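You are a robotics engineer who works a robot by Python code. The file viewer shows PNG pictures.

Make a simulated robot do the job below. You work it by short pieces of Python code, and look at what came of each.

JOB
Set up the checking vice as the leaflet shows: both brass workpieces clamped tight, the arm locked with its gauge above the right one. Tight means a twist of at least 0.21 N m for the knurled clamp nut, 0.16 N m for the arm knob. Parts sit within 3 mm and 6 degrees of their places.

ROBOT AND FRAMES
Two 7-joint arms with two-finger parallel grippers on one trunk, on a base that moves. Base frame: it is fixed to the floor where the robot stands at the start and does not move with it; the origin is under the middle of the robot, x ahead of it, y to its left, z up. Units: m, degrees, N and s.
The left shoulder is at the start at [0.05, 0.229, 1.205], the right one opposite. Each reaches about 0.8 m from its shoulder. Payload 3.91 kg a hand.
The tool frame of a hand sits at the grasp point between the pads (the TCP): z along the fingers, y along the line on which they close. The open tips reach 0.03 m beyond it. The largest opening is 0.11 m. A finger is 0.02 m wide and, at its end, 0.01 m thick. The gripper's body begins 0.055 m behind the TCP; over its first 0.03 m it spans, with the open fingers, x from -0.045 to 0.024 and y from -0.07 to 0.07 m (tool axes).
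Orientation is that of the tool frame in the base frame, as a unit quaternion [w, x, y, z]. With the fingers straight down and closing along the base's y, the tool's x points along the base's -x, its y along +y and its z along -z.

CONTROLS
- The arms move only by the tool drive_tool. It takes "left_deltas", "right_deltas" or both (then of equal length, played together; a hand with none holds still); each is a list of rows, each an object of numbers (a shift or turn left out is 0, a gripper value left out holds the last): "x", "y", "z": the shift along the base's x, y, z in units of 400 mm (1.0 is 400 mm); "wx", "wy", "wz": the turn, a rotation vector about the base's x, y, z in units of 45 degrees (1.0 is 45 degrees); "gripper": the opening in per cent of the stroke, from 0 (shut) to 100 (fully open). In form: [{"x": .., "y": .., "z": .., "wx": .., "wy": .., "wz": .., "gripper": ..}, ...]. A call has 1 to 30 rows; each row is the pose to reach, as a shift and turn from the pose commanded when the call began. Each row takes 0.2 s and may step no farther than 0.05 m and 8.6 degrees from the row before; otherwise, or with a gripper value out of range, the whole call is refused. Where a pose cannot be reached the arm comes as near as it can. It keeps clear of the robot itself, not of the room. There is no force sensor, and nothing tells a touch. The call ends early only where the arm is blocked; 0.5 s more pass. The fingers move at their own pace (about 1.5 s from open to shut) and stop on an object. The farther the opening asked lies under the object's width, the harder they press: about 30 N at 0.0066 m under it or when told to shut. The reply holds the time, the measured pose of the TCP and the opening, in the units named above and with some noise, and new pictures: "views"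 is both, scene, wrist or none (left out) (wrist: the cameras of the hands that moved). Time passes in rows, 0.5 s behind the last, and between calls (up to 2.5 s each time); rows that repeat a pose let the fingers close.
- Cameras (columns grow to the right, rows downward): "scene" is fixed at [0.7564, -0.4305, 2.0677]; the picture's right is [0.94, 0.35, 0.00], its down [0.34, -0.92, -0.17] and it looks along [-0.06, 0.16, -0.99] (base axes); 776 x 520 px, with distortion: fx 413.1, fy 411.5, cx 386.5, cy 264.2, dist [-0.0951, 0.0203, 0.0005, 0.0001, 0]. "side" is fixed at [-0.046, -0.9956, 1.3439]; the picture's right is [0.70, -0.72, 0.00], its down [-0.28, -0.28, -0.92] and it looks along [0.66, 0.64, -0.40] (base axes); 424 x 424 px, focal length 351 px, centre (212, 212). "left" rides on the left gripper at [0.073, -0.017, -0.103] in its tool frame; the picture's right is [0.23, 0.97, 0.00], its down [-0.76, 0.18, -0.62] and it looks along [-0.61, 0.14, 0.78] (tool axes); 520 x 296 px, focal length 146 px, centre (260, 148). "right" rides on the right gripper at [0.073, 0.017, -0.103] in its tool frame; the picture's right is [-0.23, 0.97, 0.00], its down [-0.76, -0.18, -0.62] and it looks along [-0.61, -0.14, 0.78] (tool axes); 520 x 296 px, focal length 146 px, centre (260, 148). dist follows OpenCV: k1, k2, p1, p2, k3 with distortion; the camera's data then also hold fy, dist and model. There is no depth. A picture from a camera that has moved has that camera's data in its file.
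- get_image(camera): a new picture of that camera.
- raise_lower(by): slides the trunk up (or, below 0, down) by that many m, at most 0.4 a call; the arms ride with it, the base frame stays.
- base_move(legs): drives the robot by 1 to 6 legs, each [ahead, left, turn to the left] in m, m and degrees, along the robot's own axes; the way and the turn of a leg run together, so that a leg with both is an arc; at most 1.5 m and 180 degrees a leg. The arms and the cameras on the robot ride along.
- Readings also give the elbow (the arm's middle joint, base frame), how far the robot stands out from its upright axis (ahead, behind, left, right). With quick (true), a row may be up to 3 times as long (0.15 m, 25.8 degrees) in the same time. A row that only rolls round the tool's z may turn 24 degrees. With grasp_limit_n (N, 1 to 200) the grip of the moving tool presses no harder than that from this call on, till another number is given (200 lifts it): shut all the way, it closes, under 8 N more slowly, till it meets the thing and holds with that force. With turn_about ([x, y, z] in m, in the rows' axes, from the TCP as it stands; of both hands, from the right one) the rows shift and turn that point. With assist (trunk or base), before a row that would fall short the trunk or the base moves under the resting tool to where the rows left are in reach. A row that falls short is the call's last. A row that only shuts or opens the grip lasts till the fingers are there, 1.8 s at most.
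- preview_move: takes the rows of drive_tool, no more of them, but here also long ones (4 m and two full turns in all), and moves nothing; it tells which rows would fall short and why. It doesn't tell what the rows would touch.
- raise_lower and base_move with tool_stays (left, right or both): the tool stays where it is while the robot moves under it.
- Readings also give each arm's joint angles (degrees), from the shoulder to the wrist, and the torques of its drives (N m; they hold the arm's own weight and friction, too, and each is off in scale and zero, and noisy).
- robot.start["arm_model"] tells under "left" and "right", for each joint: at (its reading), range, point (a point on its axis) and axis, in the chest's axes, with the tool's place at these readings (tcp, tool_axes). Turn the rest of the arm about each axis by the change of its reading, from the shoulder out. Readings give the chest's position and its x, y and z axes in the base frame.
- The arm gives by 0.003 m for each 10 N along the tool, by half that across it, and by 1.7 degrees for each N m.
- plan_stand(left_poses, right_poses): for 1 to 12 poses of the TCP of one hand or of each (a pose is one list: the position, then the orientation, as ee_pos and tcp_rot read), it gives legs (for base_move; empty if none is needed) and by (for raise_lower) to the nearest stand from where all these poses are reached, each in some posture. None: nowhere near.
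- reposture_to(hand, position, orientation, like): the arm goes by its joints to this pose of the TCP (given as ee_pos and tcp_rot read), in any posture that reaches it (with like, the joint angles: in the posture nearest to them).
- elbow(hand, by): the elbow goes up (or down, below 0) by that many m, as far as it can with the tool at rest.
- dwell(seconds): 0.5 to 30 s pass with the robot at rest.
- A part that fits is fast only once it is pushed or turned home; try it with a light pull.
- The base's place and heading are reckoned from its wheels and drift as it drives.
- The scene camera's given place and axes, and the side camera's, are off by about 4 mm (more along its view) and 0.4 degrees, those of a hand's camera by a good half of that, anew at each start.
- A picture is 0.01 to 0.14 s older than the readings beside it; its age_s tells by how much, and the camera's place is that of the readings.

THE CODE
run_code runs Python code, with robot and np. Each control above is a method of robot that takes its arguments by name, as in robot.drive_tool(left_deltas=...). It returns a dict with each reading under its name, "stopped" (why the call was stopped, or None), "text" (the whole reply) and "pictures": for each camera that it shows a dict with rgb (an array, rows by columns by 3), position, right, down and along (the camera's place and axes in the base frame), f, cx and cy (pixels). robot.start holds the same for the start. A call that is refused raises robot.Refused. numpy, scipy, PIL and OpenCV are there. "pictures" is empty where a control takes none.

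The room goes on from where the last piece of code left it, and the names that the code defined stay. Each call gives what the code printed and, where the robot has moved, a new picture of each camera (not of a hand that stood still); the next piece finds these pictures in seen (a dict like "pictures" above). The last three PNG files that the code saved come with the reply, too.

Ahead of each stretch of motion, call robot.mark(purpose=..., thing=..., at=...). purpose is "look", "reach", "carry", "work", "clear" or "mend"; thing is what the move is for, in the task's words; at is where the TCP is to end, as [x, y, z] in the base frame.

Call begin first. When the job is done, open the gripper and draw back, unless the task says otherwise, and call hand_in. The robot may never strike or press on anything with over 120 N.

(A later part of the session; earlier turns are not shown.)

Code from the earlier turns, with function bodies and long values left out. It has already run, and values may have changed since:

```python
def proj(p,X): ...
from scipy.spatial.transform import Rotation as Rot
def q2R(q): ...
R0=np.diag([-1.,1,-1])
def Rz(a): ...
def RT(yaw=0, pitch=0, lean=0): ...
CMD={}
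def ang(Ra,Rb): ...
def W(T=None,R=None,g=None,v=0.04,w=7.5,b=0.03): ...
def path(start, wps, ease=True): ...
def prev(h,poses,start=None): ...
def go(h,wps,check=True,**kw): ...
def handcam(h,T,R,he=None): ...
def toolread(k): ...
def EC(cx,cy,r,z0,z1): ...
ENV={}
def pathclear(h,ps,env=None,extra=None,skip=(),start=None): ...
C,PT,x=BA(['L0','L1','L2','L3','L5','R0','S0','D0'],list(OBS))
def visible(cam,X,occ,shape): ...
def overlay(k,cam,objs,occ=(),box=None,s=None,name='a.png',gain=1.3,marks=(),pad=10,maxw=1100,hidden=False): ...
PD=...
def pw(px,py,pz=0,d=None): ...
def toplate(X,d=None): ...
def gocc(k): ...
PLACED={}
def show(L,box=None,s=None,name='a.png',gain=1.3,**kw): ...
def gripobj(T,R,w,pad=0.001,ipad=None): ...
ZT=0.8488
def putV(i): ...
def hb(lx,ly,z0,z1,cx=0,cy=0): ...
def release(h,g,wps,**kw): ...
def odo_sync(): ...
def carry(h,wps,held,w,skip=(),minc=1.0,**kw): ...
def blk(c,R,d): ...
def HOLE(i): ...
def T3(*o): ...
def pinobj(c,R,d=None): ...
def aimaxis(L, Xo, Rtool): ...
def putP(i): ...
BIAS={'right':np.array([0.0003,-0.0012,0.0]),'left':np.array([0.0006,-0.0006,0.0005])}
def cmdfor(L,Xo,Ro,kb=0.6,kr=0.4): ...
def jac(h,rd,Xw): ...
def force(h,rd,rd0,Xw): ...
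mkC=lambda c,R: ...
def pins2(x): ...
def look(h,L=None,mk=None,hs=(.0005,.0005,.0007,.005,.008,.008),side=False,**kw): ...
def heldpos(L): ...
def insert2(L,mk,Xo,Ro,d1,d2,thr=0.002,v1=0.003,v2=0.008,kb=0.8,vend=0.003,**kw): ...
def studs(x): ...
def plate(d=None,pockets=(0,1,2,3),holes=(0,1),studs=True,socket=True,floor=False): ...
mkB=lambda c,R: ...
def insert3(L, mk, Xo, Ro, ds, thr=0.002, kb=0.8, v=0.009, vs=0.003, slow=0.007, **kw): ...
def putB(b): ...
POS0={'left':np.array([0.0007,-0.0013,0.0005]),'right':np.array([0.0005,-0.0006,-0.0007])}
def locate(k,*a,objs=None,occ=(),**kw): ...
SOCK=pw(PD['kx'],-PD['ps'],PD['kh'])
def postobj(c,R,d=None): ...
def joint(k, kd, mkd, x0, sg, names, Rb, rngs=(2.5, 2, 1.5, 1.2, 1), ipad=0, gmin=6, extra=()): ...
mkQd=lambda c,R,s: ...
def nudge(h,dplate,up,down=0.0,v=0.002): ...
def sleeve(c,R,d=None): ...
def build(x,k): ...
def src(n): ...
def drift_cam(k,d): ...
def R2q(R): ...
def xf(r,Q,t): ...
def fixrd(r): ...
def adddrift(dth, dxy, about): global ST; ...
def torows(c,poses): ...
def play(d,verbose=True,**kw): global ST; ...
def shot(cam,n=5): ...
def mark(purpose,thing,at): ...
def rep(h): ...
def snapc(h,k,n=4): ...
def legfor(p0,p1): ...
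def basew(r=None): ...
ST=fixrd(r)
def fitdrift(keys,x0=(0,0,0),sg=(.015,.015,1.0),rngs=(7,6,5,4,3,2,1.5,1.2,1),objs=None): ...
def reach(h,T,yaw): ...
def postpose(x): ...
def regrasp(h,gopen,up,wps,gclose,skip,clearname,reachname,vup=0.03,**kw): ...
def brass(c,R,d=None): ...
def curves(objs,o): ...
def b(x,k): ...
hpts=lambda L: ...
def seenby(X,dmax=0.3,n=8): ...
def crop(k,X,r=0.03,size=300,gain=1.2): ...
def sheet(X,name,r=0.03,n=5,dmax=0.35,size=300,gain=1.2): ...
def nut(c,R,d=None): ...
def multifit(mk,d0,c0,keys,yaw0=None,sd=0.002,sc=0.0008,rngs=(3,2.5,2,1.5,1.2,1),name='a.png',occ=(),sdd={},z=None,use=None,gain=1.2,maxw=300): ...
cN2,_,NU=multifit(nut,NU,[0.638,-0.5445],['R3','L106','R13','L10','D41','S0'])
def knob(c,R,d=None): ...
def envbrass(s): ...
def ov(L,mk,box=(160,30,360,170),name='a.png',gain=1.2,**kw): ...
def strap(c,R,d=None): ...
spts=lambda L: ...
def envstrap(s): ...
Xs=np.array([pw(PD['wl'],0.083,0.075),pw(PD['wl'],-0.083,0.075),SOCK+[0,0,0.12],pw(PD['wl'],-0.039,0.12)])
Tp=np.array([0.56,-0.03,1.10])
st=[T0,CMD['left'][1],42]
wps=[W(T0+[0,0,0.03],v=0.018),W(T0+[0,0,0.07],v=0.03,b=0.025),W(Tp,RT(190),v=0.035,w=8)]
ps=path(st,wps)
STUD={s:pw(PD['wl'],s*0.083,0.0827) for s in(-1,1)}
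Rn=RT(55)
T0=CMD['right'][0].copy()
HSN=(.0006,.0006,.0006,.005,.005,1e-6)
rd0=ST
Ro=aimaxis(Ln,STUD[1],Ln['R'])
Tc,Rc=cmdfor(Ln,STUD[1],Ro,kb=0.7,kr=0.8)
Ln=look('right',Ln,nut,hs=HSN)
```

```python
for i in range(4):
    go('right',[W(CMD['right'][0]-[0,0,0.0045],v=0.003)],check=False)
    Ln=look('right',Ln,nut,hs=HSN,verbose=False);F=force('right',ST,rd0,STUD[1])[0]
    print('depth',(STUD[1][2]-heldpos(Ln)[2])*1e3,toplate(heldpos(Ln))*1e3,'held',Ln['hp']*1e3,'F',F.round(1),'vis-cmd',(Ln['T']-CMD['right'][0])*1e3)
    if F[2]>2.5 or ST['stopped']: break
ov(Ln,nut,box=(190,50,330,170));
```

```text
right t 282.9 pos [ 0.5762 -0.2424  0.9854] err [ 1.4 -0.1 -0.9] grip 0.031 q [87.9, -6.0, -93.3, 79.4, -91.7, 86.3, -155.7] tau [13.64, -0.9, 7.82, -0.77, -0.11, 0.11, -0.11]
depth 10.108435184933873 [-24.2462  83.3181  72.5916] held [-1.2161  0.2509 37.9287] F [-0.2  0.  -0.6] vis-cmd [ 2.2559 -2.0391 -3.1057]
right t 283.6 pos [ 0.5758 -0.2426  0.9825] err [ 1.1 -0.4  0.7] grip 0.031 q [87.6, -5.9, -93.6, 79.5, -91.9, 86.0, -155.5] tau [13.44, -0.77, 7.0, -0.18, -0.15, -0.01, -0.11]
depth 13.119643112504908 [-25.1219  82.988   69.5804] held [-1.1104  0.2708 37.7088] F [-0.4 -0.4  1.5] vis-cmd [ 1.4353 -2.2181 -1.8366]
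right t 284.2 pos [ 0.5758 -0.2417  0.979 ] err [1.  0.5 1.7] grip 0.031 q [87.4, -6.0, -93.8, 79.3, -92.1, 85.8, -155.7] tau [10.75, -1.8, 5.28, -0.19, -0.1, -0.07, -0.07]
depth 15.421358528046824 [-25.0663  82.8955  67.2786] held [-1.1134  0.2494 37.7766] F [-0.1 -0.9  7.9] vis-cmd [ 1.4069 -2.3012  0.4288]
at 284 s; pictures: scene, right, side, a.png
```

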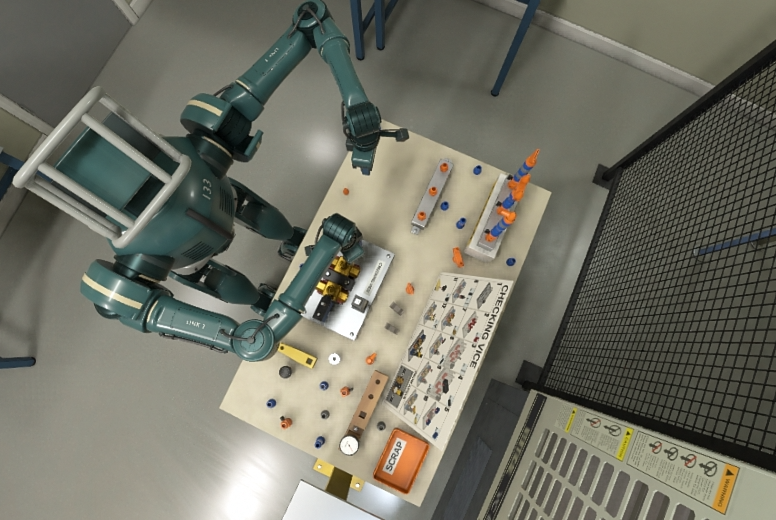

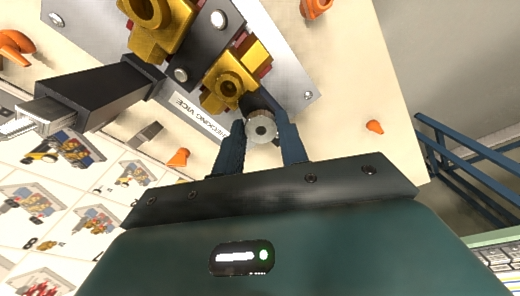

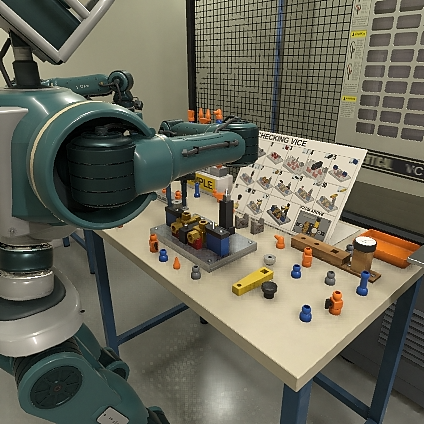

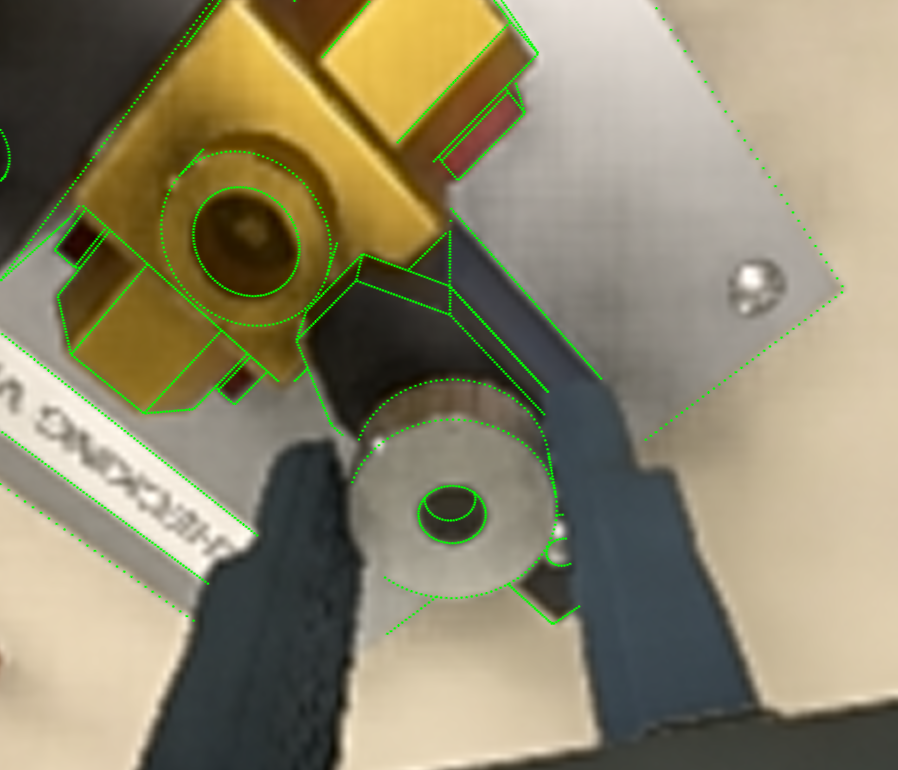

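```python
r_=robot.get_image(camera='right');print([k for k in r_ if k!='pictures'])
def Rzt(a): return Rz(a)   # roll about the tool's own z (clockwise from above when > 0)
def twist(h,deg,dz=0.,hp=(0,0),step=20.,g=None,dxy=(0,0),ease=True,start=None):
    T0,R0_,g0=start or CMD[h];hp=np.r_[hp[:2],0];X=T0+R0_@hp;n=max(int(np.ceil(abs(deg)/step-1e-9)),1)
    if ease and n>=3: w=np.r_[0.5,np.ones(n-1),0.5];w=np.cumsum(w)/w.sum()
    else: w=np.arange(1,n+1)/n
    out=[]
    for s in w:
        R=R0_@Rzt(deg*s);out.append((X+s*np.r_[dxy,-dz]-R@hp,R,g0 if g is None else g))
    return out
def nutrep(h,L,rd0,mk=nut,X=None,hs=None):
    L=look(h,L,mk,hs=hs or HSN,verbose=False);X=heldpos(L);F=force(h,ST,rd0,X)[0]
    e=np.degrees(Rot.from_matrix(CMD[h][1].T@toolread(L['k'])[1]).as_rotvec())
    print(L['k'],'at',(toplate(X)*1e3).round(2),'held',(L['hp']*1e3).round(2),'F',F.round(1),'vis-cmd',((L['T']-CMD[h][0])*1e3).round(1),'rot err',e.round(2),'j7',ST[h+'_joint angles'][6],'tau7',ST[h+'_joint torques'][6]);return L
mark('work','knurled clamp nut',CMD['right'][0]-[0,0,0.004])
ps=twist('right',160,0.001,(-0.0011,0))
try: play({'right':ps})
except robot.Refused as e:
    print('refused',e);play({'right':twist('right',160,0.001,(-0.0011,0),step=8.2)})
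Ln=nutrep('right',Ln,rd0);ov(Ln,nut,box=(190,50,330,170));
```

```text
['stopped', 'text', 'taken']
right t 286.4 pos [ 0.5761 -0.2416  0.978 ] err [ 0.4 -1.3  1.7] grip 0.0308 q [85.9, -6.3, -92.2, 79.0, -94.2, 87.2, 4.1] tau [12.11, -1.14, 5.98, 0.59, 0.02, -0.01, 0.01]
R138 at [-24.46  83.72  66.7 ] held [-1.15  0.32 37.38] F [ 0.5 -0.6  4.7] vis-cmd [ 1.4 -1.3  0.4] rot err [-0.15  0.03 -0.28] j7 4.1 tau7 0.01
at 286 s; pictures: scene, right, side, a.png
```

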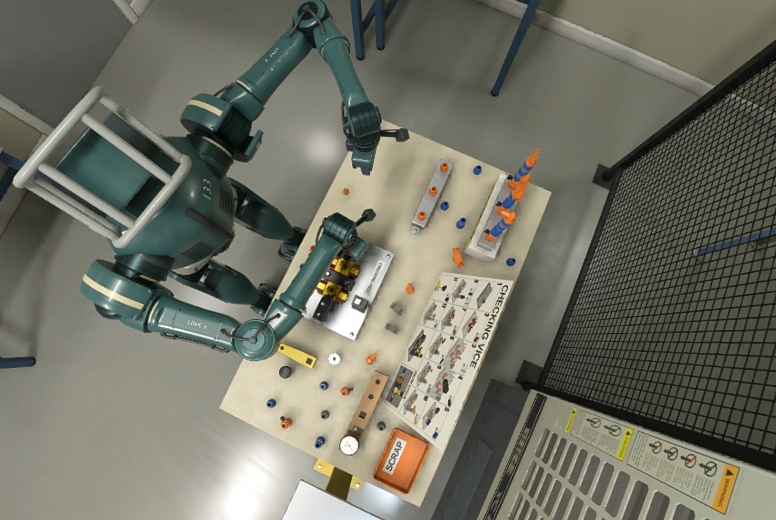

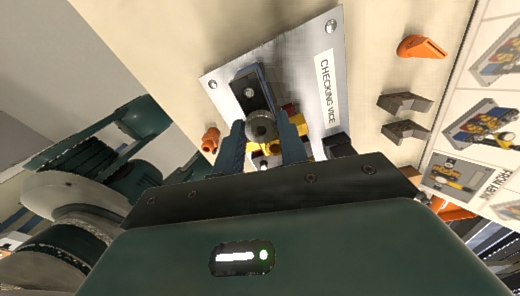

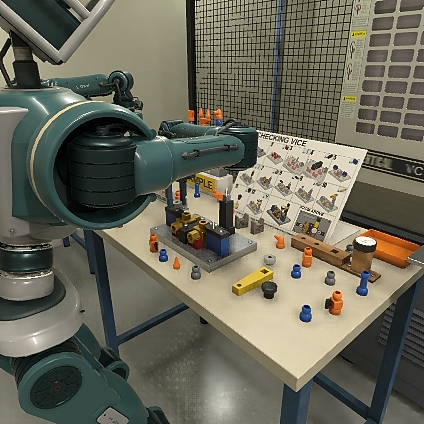

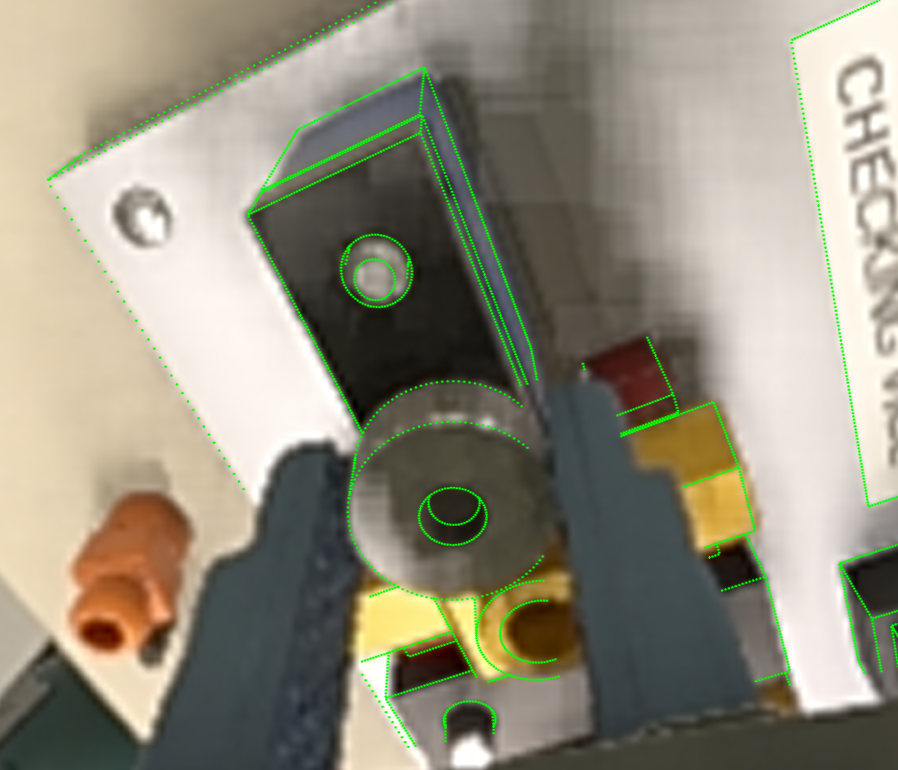

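```python
play({'right':twist('right',160,0.001,(-0.0011,0))})
Ln=nutrep('right',Ln,rd0);ov(Ln,nut,box=(190,50,330,170));
snapc('left','L48');LO=locate('L48')
overlay('L48',C['L48'],[nut(heldpos(Ln),0),plate(pockets=[],holes=[])]+list(PLACED.values()),gocc('L48')+[gripobj(Ln['T'],Ln['R'],0.031)],box=(320,80,420,170),name='b.png');
```

```text
right t 288.5 pos [ 0.5753 -0.2434  0.9777] err [-0.2 -1.   2.4] grip 0.0307 q [82.6, -5.9, -88.6, 79.3, -98.1, 90.5, 163.9] tau [11.36, -1.46, 5.48, 0.24, -0.13, 0.04, 0.01]
R139 at [-24.67  83.02  66.12] held [-1.07  0.16 37.3 ] F [-0.  -0.4  6.3] vis-cmd [ 1.6 -1.9  0.8] rot err [ 0.02  0.27 -0.13] j7 163.9 tau7 0.01
L48 n 408 vis-read [ 2.16 -1.62 -1.13] [-0.16  0.03 -0.02] | vis-cmd [ 1.25 -3.2  -0.33] [-0.12 -0.22 -0.16]
at 288 s; pictures: scene, right, side, a.png, b.png
```

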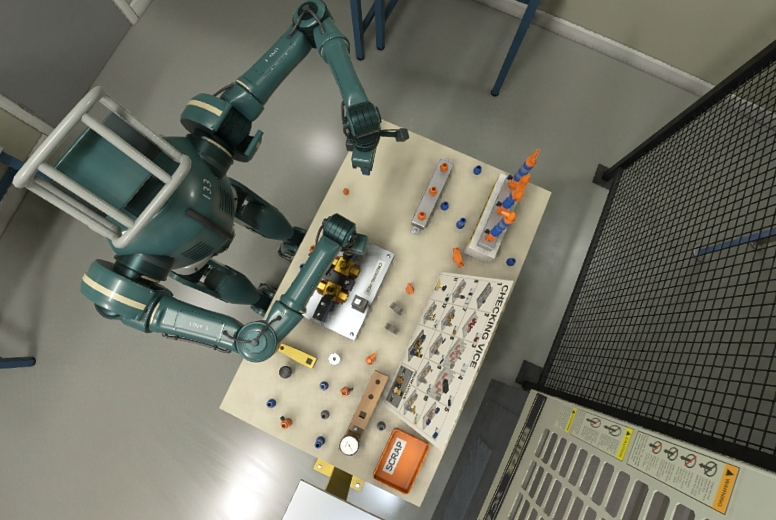

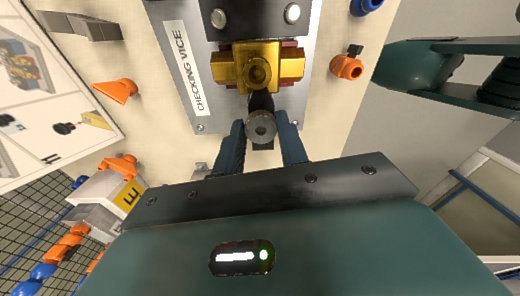

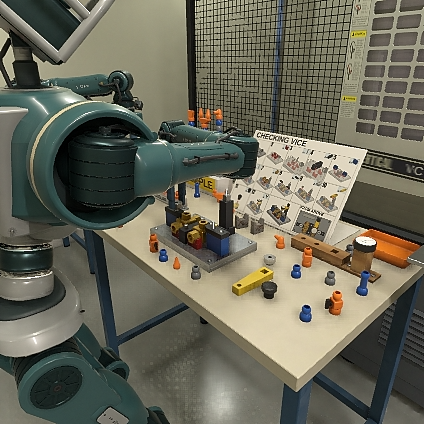

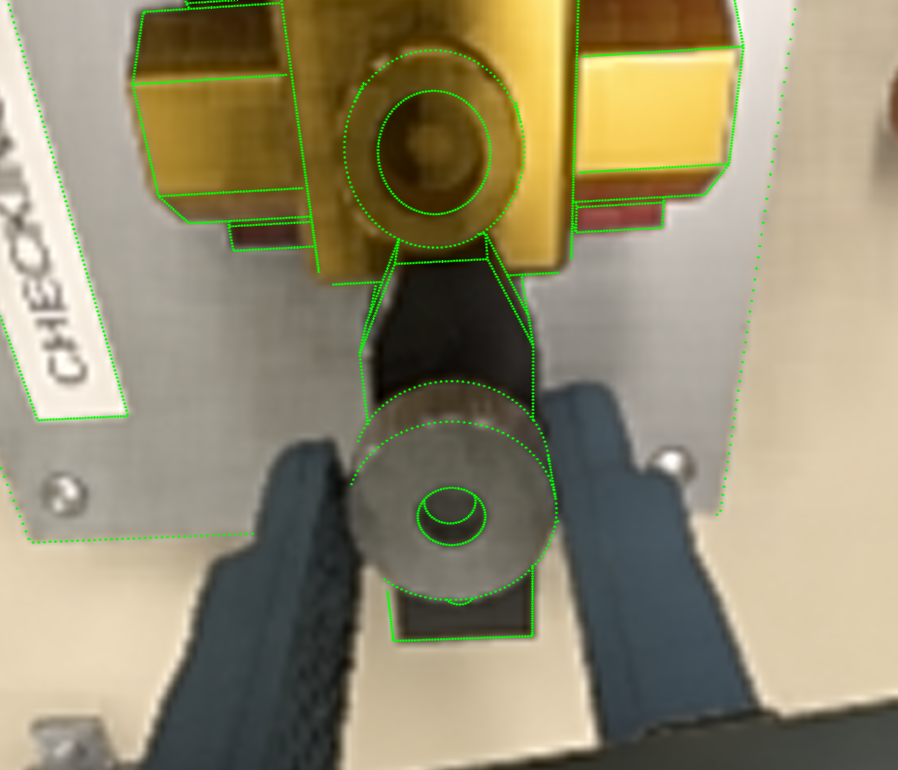

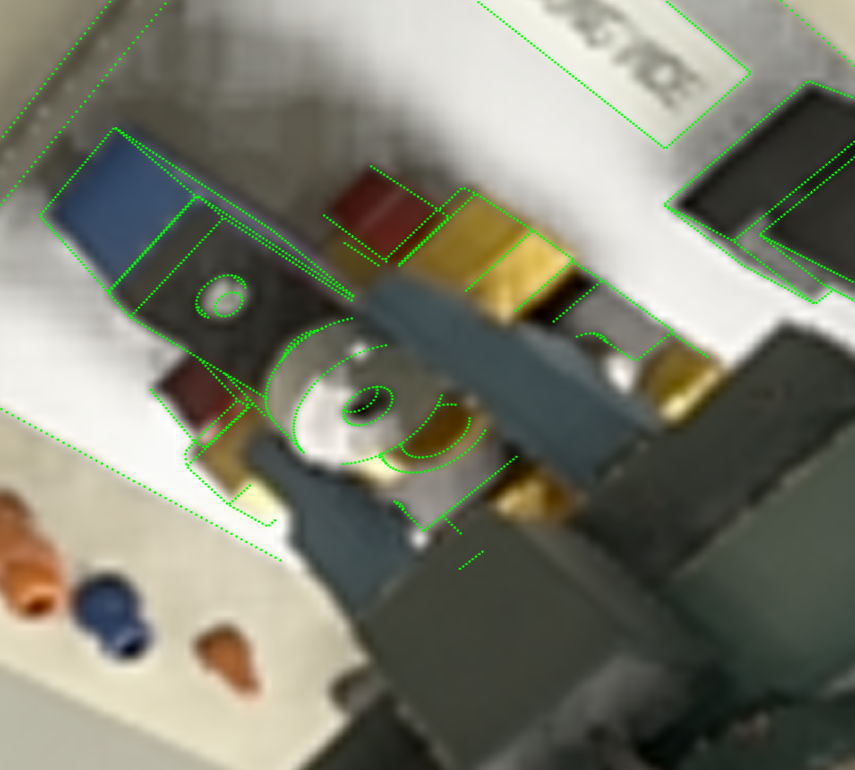

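```python
def backstroke(h,deg,up,hp,gopen,gclose,dxy=(0,0)):
    T0,R0_,_=CMD[h];ps=[(T0,R0_,gopen)];d=(R0_@np.r_[hp[:2],0])[:2]+dxy
    ps+=twist(h,-deg,-up,step=23.5,dxy=d,start=[T0,R0_,gopen]);ps+=[(ps[-1][0],ps[-1][1],gclose)];return ps
PIT=0.0015
mark('work','knurled clamp nut',CMD['right'][0]-[0,0,0.001])
ps=backstroke('right',324,0.003,(-0.0011,0),37,0);play({'right':ps},grasp_limit_n=15)
Ln['hp']=np.array([0,0.0002,0.038]);Ln=nutrep('right',Ln,rd0,hs=(.001,.0005,.0015,.005,.005,1e-6))
play({'right':twist('right',324,0.9*PIT,(0,0),step=22)})
Ln=nutrep('right',Ln,rd0);ov(Ln,nut,box=(190,50,330,170));
```

```text
right t 293.2 pos [ 0.5747 -0.2432  0.9776] err [-0.7 -1.9 -0.7] grip 0.0314 q [88.1, -6.0, -94.8, 79.6, -91.4, 84.8, -159.6] tau [14.15, -2.25, 7.35, 0.28, 0.15, -0.2, 0.03]
R140 at [-25.13  82.88  66.49] held [-0.9   0.22 37.25] F [ 0.9 -1.5  0.1] vis-cmd [ 0.8 -3.  -1.9] rot err [ 0.05  0.07 -0.21] j7 -159.6 tau7 0.03
right t 296.8 pos [ 0.5758 -0.2425  0.9766] err [ 0.4 -1.2 -0.3] grip 0.0314 q [82.3, -5.9, -89.0, 79.5, -98.5, 90.1, 164.5] tau [12.76, -2.33, 6.97, 1.94, 0.42, 0.21, 0.03]
R141 at [-24.63  83.1   64.73] held [-0.89  0.15 37.4 ] F [ 2.7 -0.1  0.5] vis-cmd [ 1.6 -2.7 -2.1] rot err [0.23 0.27 0.24] j7 164.5 tau7 0.03
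at 297 s; pictures: scene, side, a.png
```

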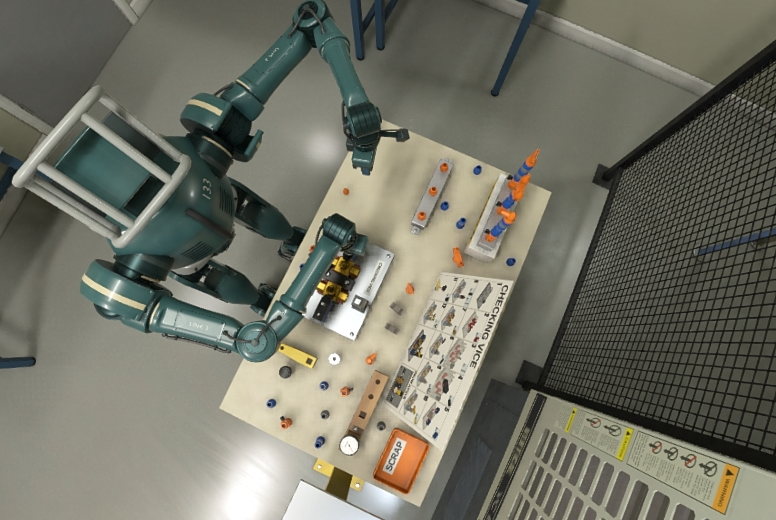

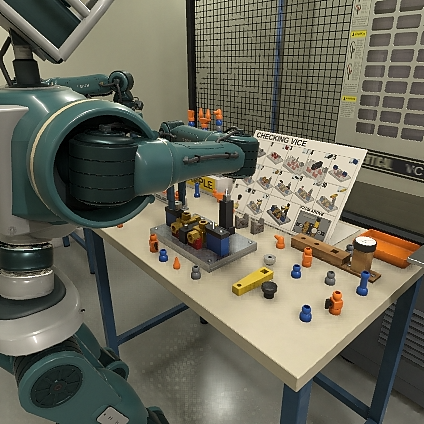

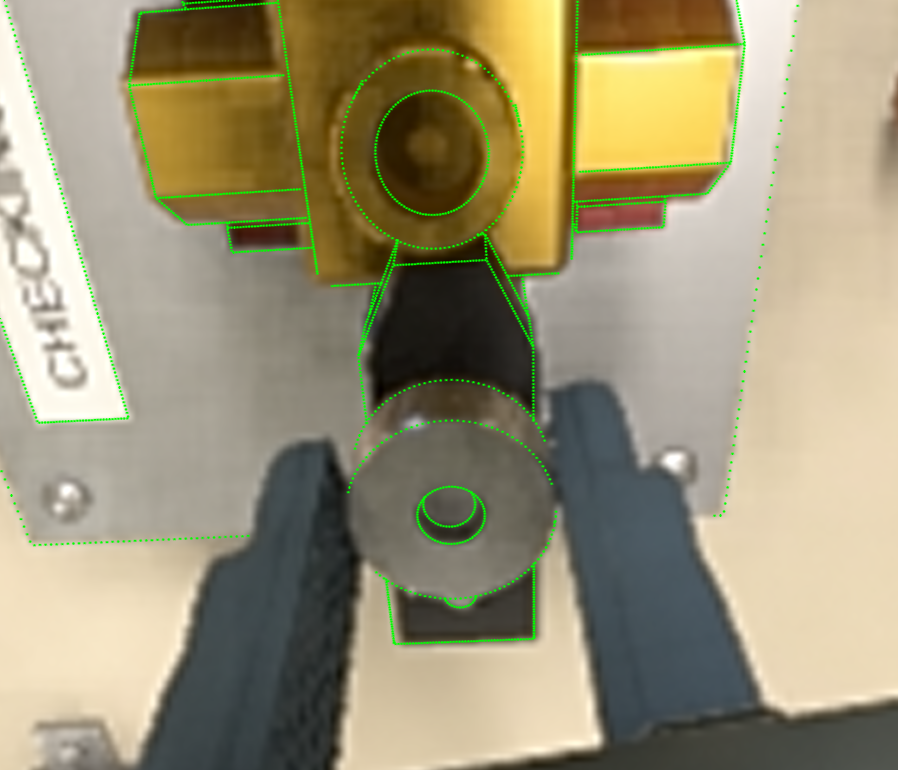

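```python
def stroke(h,L,rd0,dxy=(0,0),up=0.,deg=324,fwd=None,mk=nut,gopen=37,pit=None,**kw):
    fwd=deg if fwd is None else fwd
    ps=backstroke(h,deg,up,(0,0),gopen,0,dxy=dxy)+[]
    st=list(ps[-1]);ps+=twist(h,fwd,fwd/360*(pit or PIT),(0,0),step=22,start=st)
    n=len(backstroke(h,deg,up,(0,0),gopen,0));play({h:ps[:n]},verbose=False,**kw)
    if ST['stopped']: return L
    play({h:ps[n:]},verbose=False);print('t',ST['clock'],'grip',ST[h+'_grip_width'],ST[h+'_joint torques'])
    return nutrep(h,L,rd0,mk=mk,hs=(.001,.0005,.001,.005,.005,1e-6))
Ln=stroke('right',Ln,rd0,dxy=(0.0003,0.0007),up=0.0007)
if toplate(heldpos(Ln))[2]>0.0627 and abs(ST['right_joint torques'][6])<0.15: Ln=stroke('right',Ln,rd0)
ov(Ln,nut,box=(190,50,330,170));
```

```text
t 305.2 grip 0.0311 [12.21, -2.81, 6.37, 1.13, 0.39, 0.16, 0.0]
R142 at [-24.65  82.71  63.98] held [ 0.77  0.2  37.92] F [ 2.4 -0.4  2.6] vis-cmd [ 1.2 -2.3 -1.7] rot err [0.16 0.01 0.21] j7 164.5 tau7 0.0
t 313.7 grip 0.0296 [13.34, -2.87, 8.07, 0.51, -0.28, -0.72, -0.01]
R143 at [-24.69  82.56  62.76] held [ 0.23  0.32 37.36] F [-1.2 -3.6  0.7] vis-cmd [ 1.5 -2.7 -2.2] rot err [-0.19  0.39 -0.13] j7 163.9 tau7 -0.01
at 314 s; pictures: scene, side, a.png
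```

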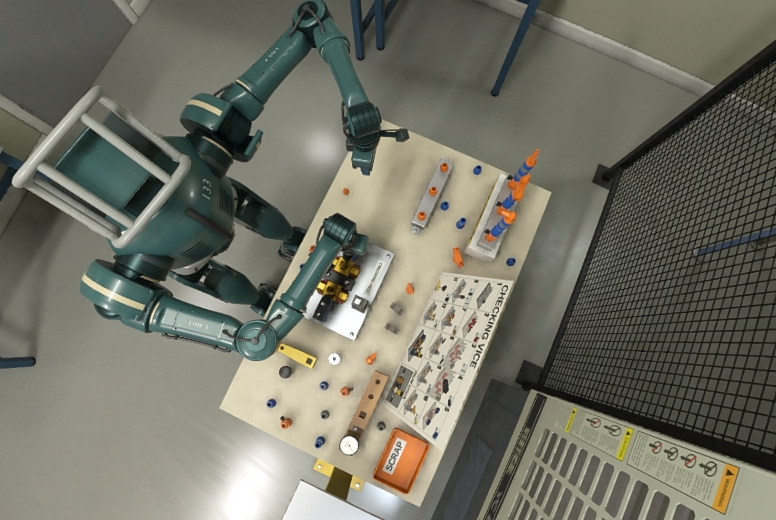

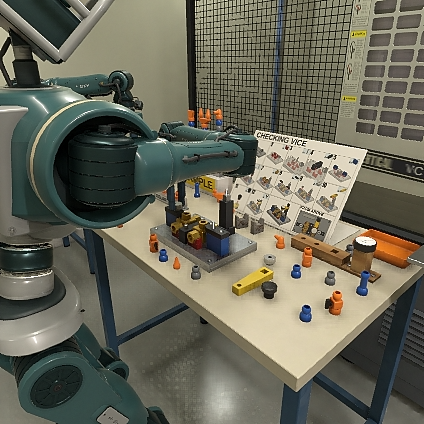

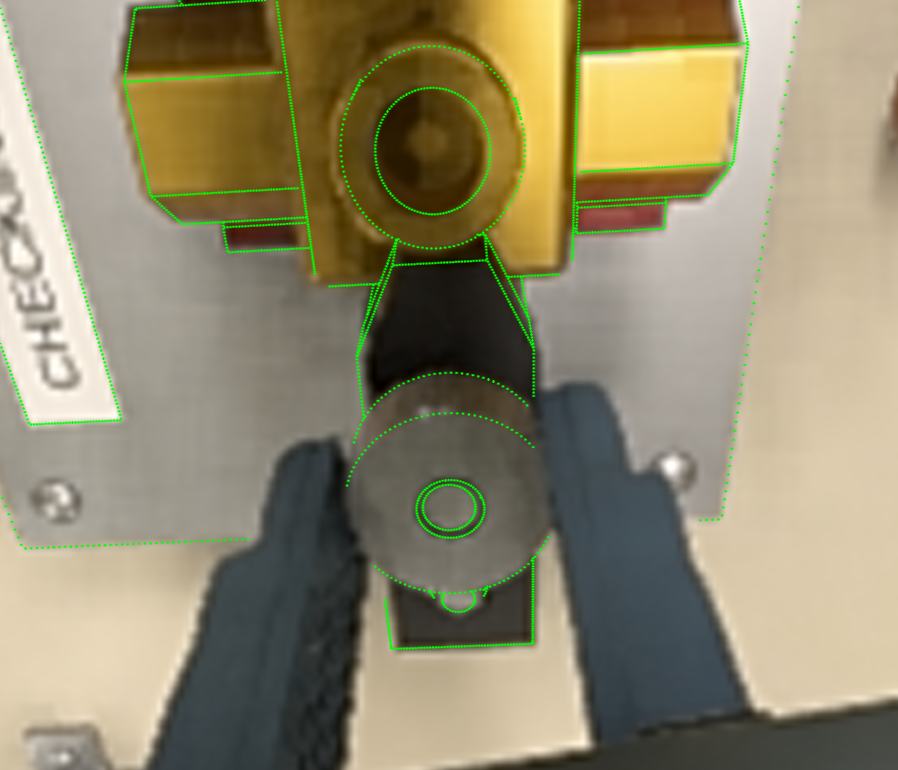

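```python
PIT=0.00125
Ln=stroke('right',Ln,rd0,up=0.0005,fwd=216)
if abs(ST['right_joint torques'][6])<0.12:
    play({'right':twist('right',108,0.3*PIT,(0,0),step=18)},verbose=False);print(ST['right_grip_width'],ST['right_joint torques']);Ln=nutrep('right',Ln,rd0)
ov(Ln,nut,box=(190,50,330,170));
```

```text
t 321.1 grip 0.0293 [13.17, -0.84, 7.28, 0.57, -0.06, 0.06, -0.07]
R144 at [-24.11  83.69  61.67] held [ 0.28  0.27 38.46] F [ 0.2 -0.2  0.9] vis-cmd [ 1.4 -2.  -1.9] rot err [-0.13  0.06  0.19] j7 56.8 tau7 -0.07
0.0311 [12.99, -1.78, 7.25, 1.14, 0.32, 0.54, 0.12]
R145 at [-24.7   83.18  61.46] held [ 1.45  0.2  38.64] F [ 2.5  1.3 -0.6] vis-cmd [ 1.3 -1.1 -1.5] rot err [-0.06  0.15 -0.09] j7 164.0 tau7 0.12
at 323 s; pictures: scene, side, a.png
```

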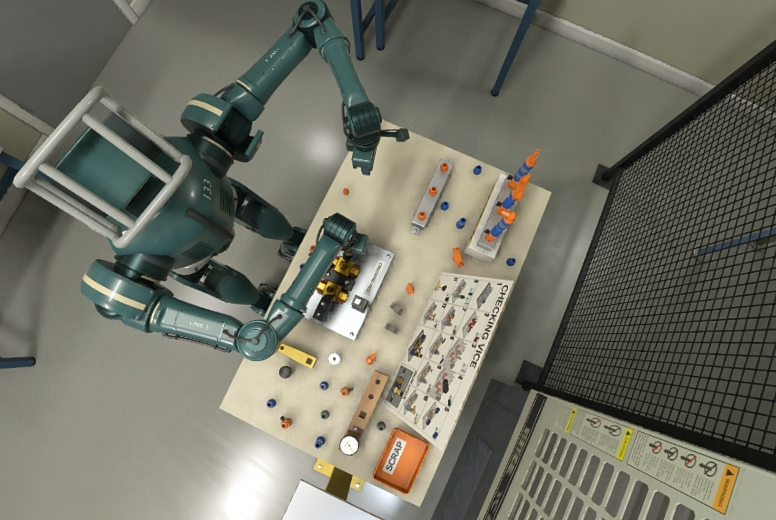

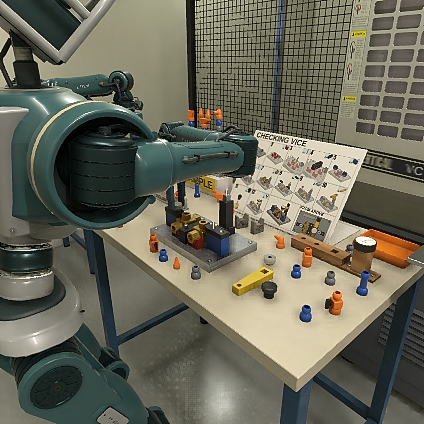

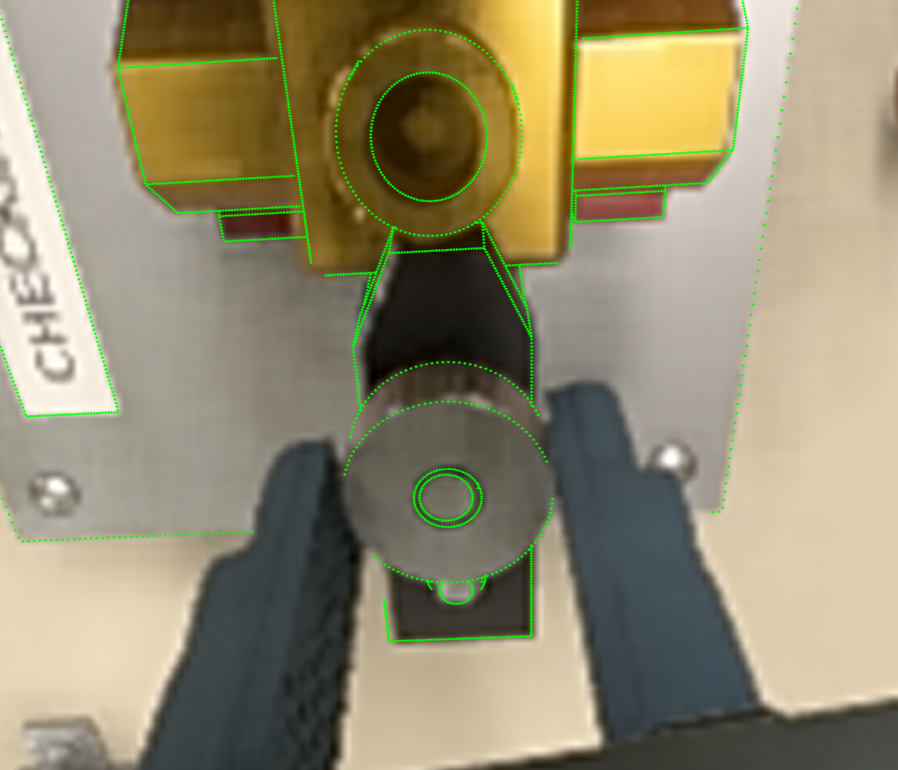

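```python
mark('work','knurled clamp nut',CMD['right'][0])
ps=backstroke('right',100,0.0,(0,0),37,0);play({'right':ps},grasp_limit_n=30)
def tq(h):
    e=np.degrees(Rot.from_matrix(CMD[h][1].T@q2R(ST[h+'_tcp_rot'])).as_rotvec())
    print('t',ST['clock'],'j7',ST[h+'_joint angles'][6],'tau7',ST[h+'_joint torques'][6],'lag %.2f'%e[2],'grip',ST[h+'_grip_width'],'tau',ST[h+'_joint torques'][:6])
    return ST[h+'_joint torques'][6]
tq('right')
for i in range(3):
    play({'right':twist('right',12,0,(0,0),step=6,ease=False)},verbose=False)
    if tq('right')>0.36: break
```

```text
right t 325.7 pos [ 0.5759 -0.242   0.9732] err [ 0.2 -1.4 -1.1] grip 0.0298 q [85.5, -6.2, -92.6, 79.1, -94.5, 86.8, 64.2] tau [13.42, -2.07, 7.41, 0.57, 0.03, -0.3, 0.05]
t 325.7 j7 64.2 tau7 0.05 lag -0.24 grip 0.0298 tau [13.42, -2.07, 7.41, 0.57, 0.03, -0.3]
t 326.5 j7 75.9 tau7 0.31 lag -0.63 grip 0.0306 tau [14.11, -0.99, 6.96, -0.11, -0.11, 0.03]
t 327.2 j7 88.0 tau7 0.22 lag -0.47 grip 0.031 tau [12.88, -0.96, 7.4, -0.24, -0.17, 0.11]
t 327.9 j7 100.4 tau7 -0.05 lag 0.03 grip 0.0303 tau [12.86, -1.19, 7.51, 0.19, 0.02, 0.11]
at 328 s; pictures: scene, right, side
```

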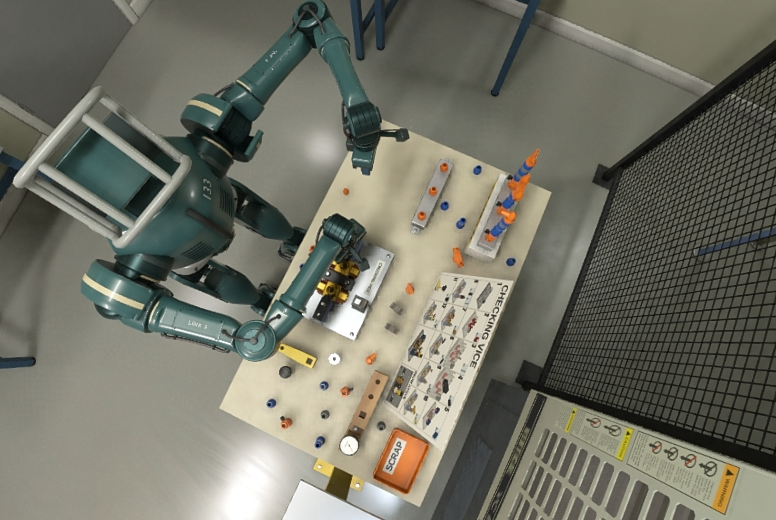

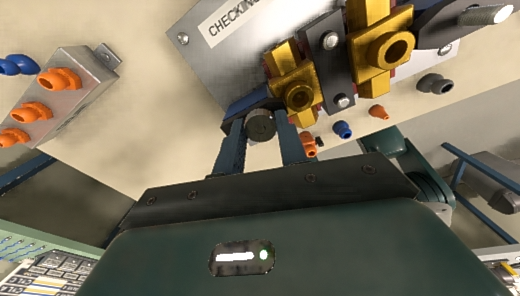

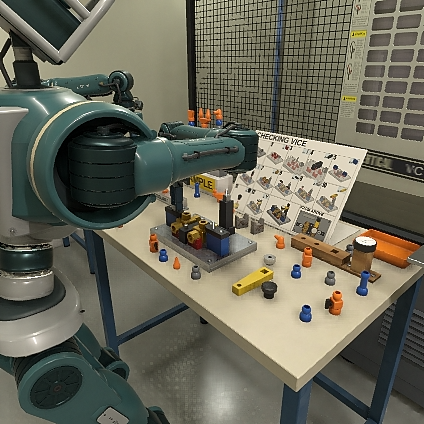

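```python
play({'right':twist('right',18,0,(0,0),step=9,ease=False)},verbose=False);tq('right')
play({'right':twist('right',5,0,(0,0),step=5,ease=False)},verbose=False);tq('right')
Ln=nutrep('right',Ln,rd0,hs=(.001,.0005,.001,.005,.005,1e-6));ov(Ln,nut,box=(190,50,330,170),gain=1.6);
```

```text
t 328.6 j7 117.5 tau7 0.44 lag -0.97 grip 0.0304 tau [12.28, 0.08, 6.66, -0.03, -0.12, 0.13]
t 329.1 j7 122.5 tau7 0.38 lag -0.71 grip 0.0309 tau [13.53, 0.46, 6.97, 0.29, -0.05, 0.69]
R146 at [-24.43  82.98  61.54] held [ 0.38  0.17 37.82] F [ 0.8  2.6 -0.3] vis-cmd [ 1.2 -2.4 -2.3] rot err [ 0.    0.17 -0.78] j7 122.5 tau7 0.38
at 329 s; pictures: scene, right, side, a.png
```

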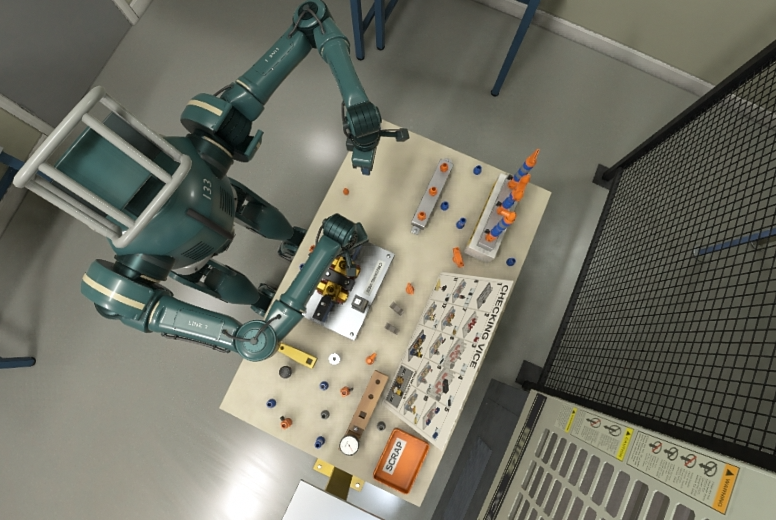

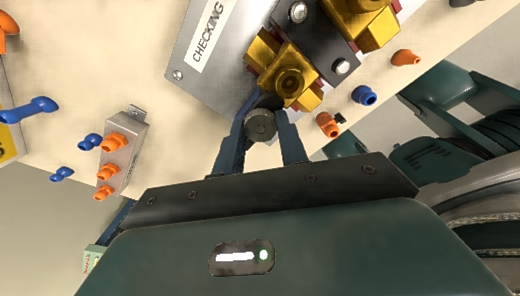

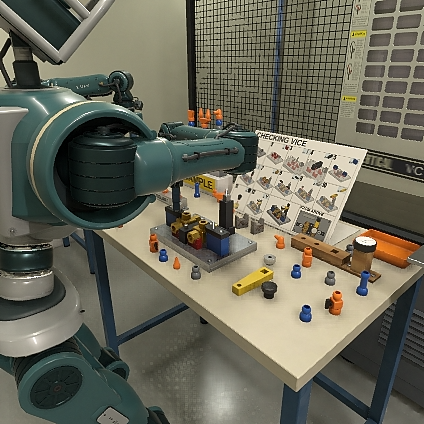

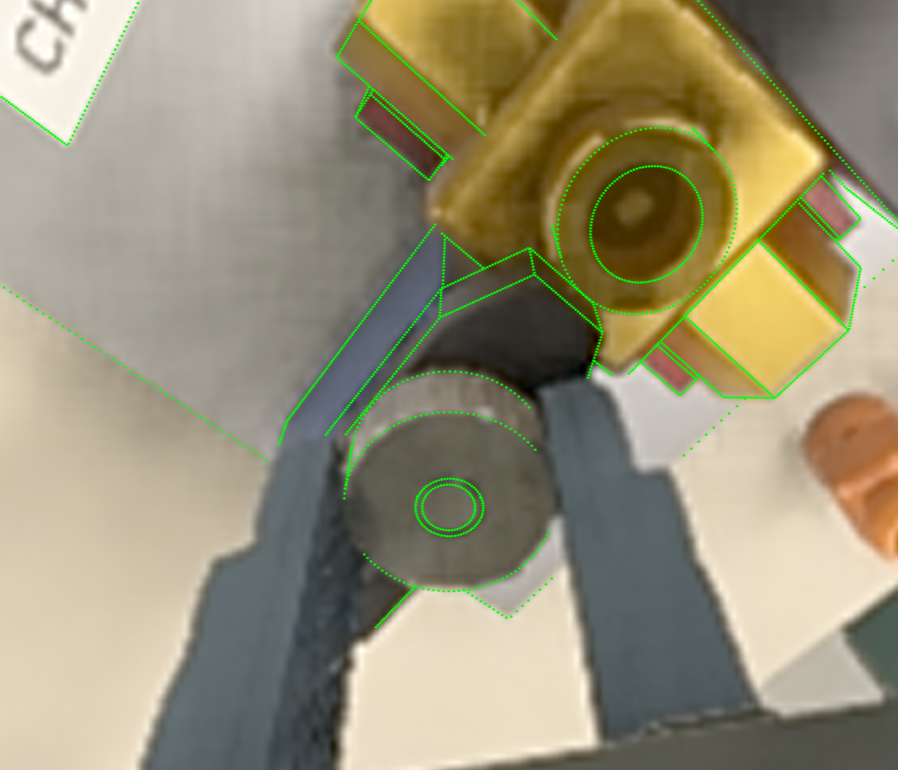

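```python
BIAS['right']=np.array([0.0013,-0.0018,-0.0018]);POS0['right']=np.array([0.0008,-0.0015,-0.0012])
def yawof(R): return np.degrees(np.arctan2(-R[1,0],-R[0,0]))
def envnut(s):
    X=pw(PD['wl'],s*0.083,0.0614);ENV['pnut%d'%s]=EC(X[0],X[1],0.0158,X[2],X[2]+0.0206);PLACED['nut%d'%s]=nut(X,0)
def respin(ps,y0,y1,i0,i1,Rend=None):
    # turn the hand about the vertical from y0 to y1 (any size) between rows i0 and i1, smoothly
    out=[]
    for i,(T,R,g) in enumerate(ps):
        s=np.clip((i+1-i0)/(i1-i0),0,1);s=np.interp(s,[0,.12,.88,1],[0,.07,.93,1]);out.append((T,RT(y0+(y1-y0)*s),g))
    return out
y0=yawof(CMD['right'][1]);y0=y0-360 if y0>0 else y0;print(y0)
TgN=np.r_[cN2[:2],ZT+0.009+0.03]-BIAS['right'];T0=CMD['right'][0].copy();st=[T0,CMD['right'][1],42]
ps=path(st,[W(T0+[0,0,0.03],v=0.018),W(T0+[0,-0.01,0.075],v=0.026,b=0.025),W([0.575,-0.47,1.045],v=0.03,b=0.04),W(TgN+[0,0,0.07],v=0.028,b=0.025),W(TgN+[0,0,0.014],v=0.018,b=0.003),W(TgN,v=0.005)])
ps=respin(ps,y0,0,2,len(ps)-5)
print(len(ps),max(ang(a[1],b_[1]) for a,b_ in zip(ps,ps[1:])),pathclear('right',ps,start=st,skip=('table','nut2')),prev('right',ps))
```

```text
-223.98975022482807
23 15.841380361295439 [('studL1', 10.0, 0), ('pboss1', 14.4, 0), ('pstrap1', 14.9, 0), ('studL0', 17.4, 0), ('pbrass1', 28.1, 0)] every row is in reach
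at 329 s; pictures: scene, side
```

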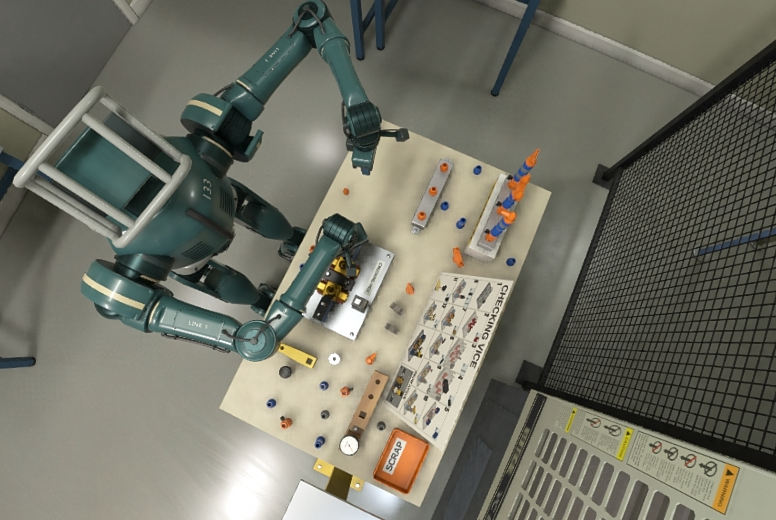

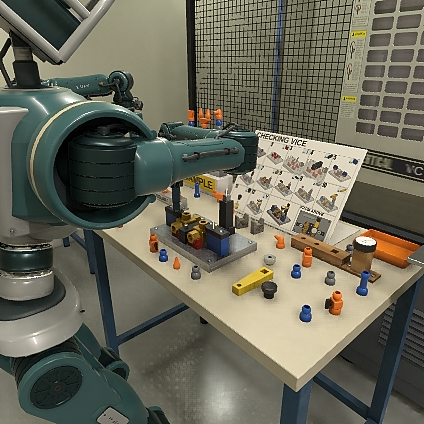

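```python
def flow(h,wps,y1,i0,tail,g=None,start=None,y0=None,maxw=16):
    st=start or CMD[h];ps=path(st,wps);y0=yawof(st[1]) if y0 is None else y0
    return respin(ps,y0,y1,i0,len(ps)-tail)
mark('clear','knurled clamp nut',T0+[0,0,0.04])
play({'right':[tuple(st)]+path(st,[W(T0+[0,0,0.04],v=0.018)])},verbose=False,grasp_limit_n=200);envnut(1)
def route(k): return flow('right',[W(T0+[0,-0.012,0.075],v=0.026*k,b=0.025),W([0.575,-0.47,1.045],v=0.03*k,b=0.04),W(TgN+[0,0,0.07],v=0.028*k,b=0.025),W(TgN+[0,0,0.014],v=0.018,b=0.003),W(TgN,v=0.005)],0,0,5,y0=y0)
mark('reach','second knurled clamp nut',TgN)
ps=route(1);print(len(ps),max(ang(a[1],b_[1]) for a,b_ in zip(ps,ps[1:])),pathclear('right',ps,skip=('table','nut2')))
try: play({'right':ps+[(ps[-1][0],ps[-1][1],0)]})
except robot.Refused as e:
    print('refused',e)
```

```text
21 15.841380361295439 [('cupR1', 32.4, 20), ('plate', 33.9, 20), ('pnut1', 34.0, 0), ('arm', 34.5, 18), ('studL0', 36.1, 0)]
refused row 2 steps farther than a row can; nothing moved
at 331 s; pictures: scene, right, side
```

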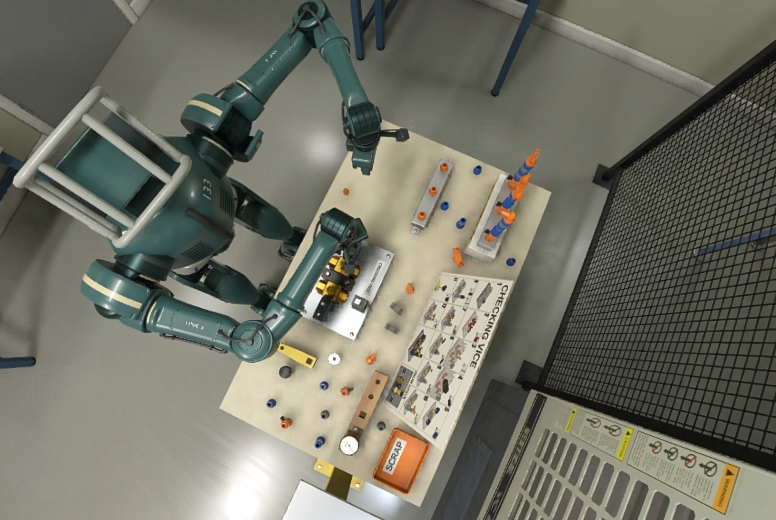

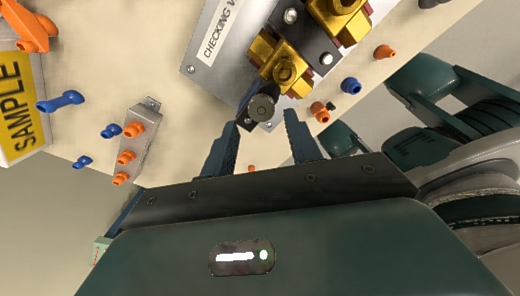

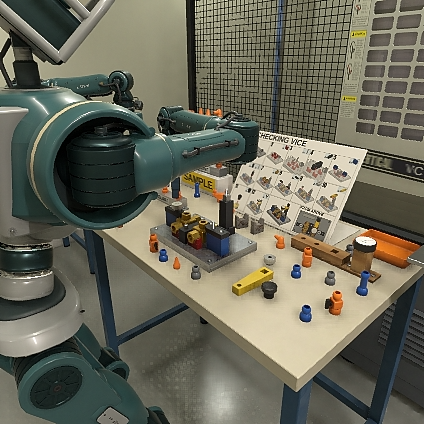

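```python
def flow(h,wps,y1,i0,tail,start=None,y0=None,maxw=8.45):
    st=start or CMD[h];y0=yawof(st[1]) if y0 is None else y0
    for k in np.arange(1,0.2,-0.03):
        w2=[dict(w,v=w['v']*k if w['v']>0.0185 else w['v']) for w in wps];ps=path(st,w2);ps=respin(ps,y0,y1,i0,len(ps)-tail)
        if max(ang(a[1],b_[1]) for a,b_ in zip([st]+ps,ps))<maxw: return ps
ps=flow('right',[W(T0+[0,-0.012,0.075],v=0.026,b=0.025),W([0.575,-0.47,1.045],v=0.03,b=0.04),W(TgN+[0,0,0.07],v=0.028,b=0.025),W(TgN+[0,0,0.014],v=0.018,b=0.003),W(TgN,v=0.005)],-88,0,4,y0=y0)
pc=pathclear('right',ps,skip=('table','nut2'));print(len(ps),pc,prev('right',ps))
if pc[0][1]>6:
    play({'right':ps+[(ps[-1][0],ps[-1][1],0)]})
    snapc('right','R49');Ln=locate('R49',nut,np.array([0,0,0.039]),R0.T,(.002,.002,.002,.01,.01,1e-6),objs=[],sp=1e-6);show(Ln,maxw=600)
```

```text
23 [('arm', 12.5, 20), ('pnut1', 35.3, 0), ('studL0', 37.4, 0), ('elb', 40.1, 21), ('pstrap-1', 47.1, 13)] every row is in reach
right t 336.4 pos [ 0.6361 -0.5423  0.8869] err [ 0.2 -0.4 -2.7] grip 0.0287 q [75.1, 36.3, -91.7, 88.7, -101.9, 79.3, -44.4] tau [13.68, 0.71, 7.31, 1.01, -0.1, 0.06, 0.01]
R49 n 108 vis-read [ 0.8 -1.5 -1.2] [-0.2   0.03  0.08] | vis-cmd [ 0.96 -1.91 -3.9 ] [-0.14  0.12  0.18]
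   held [ 0.47  0.42 37.06] ± [0.4 0.2 0.5] deg [ 0.19 -0.23  0.  ] | plate mm [  61.42 -210.65  -24.02] yaw -82.79 tilt [0.27 0.4 ]
at 336 s; pictures: scene, right, side, a.png
```

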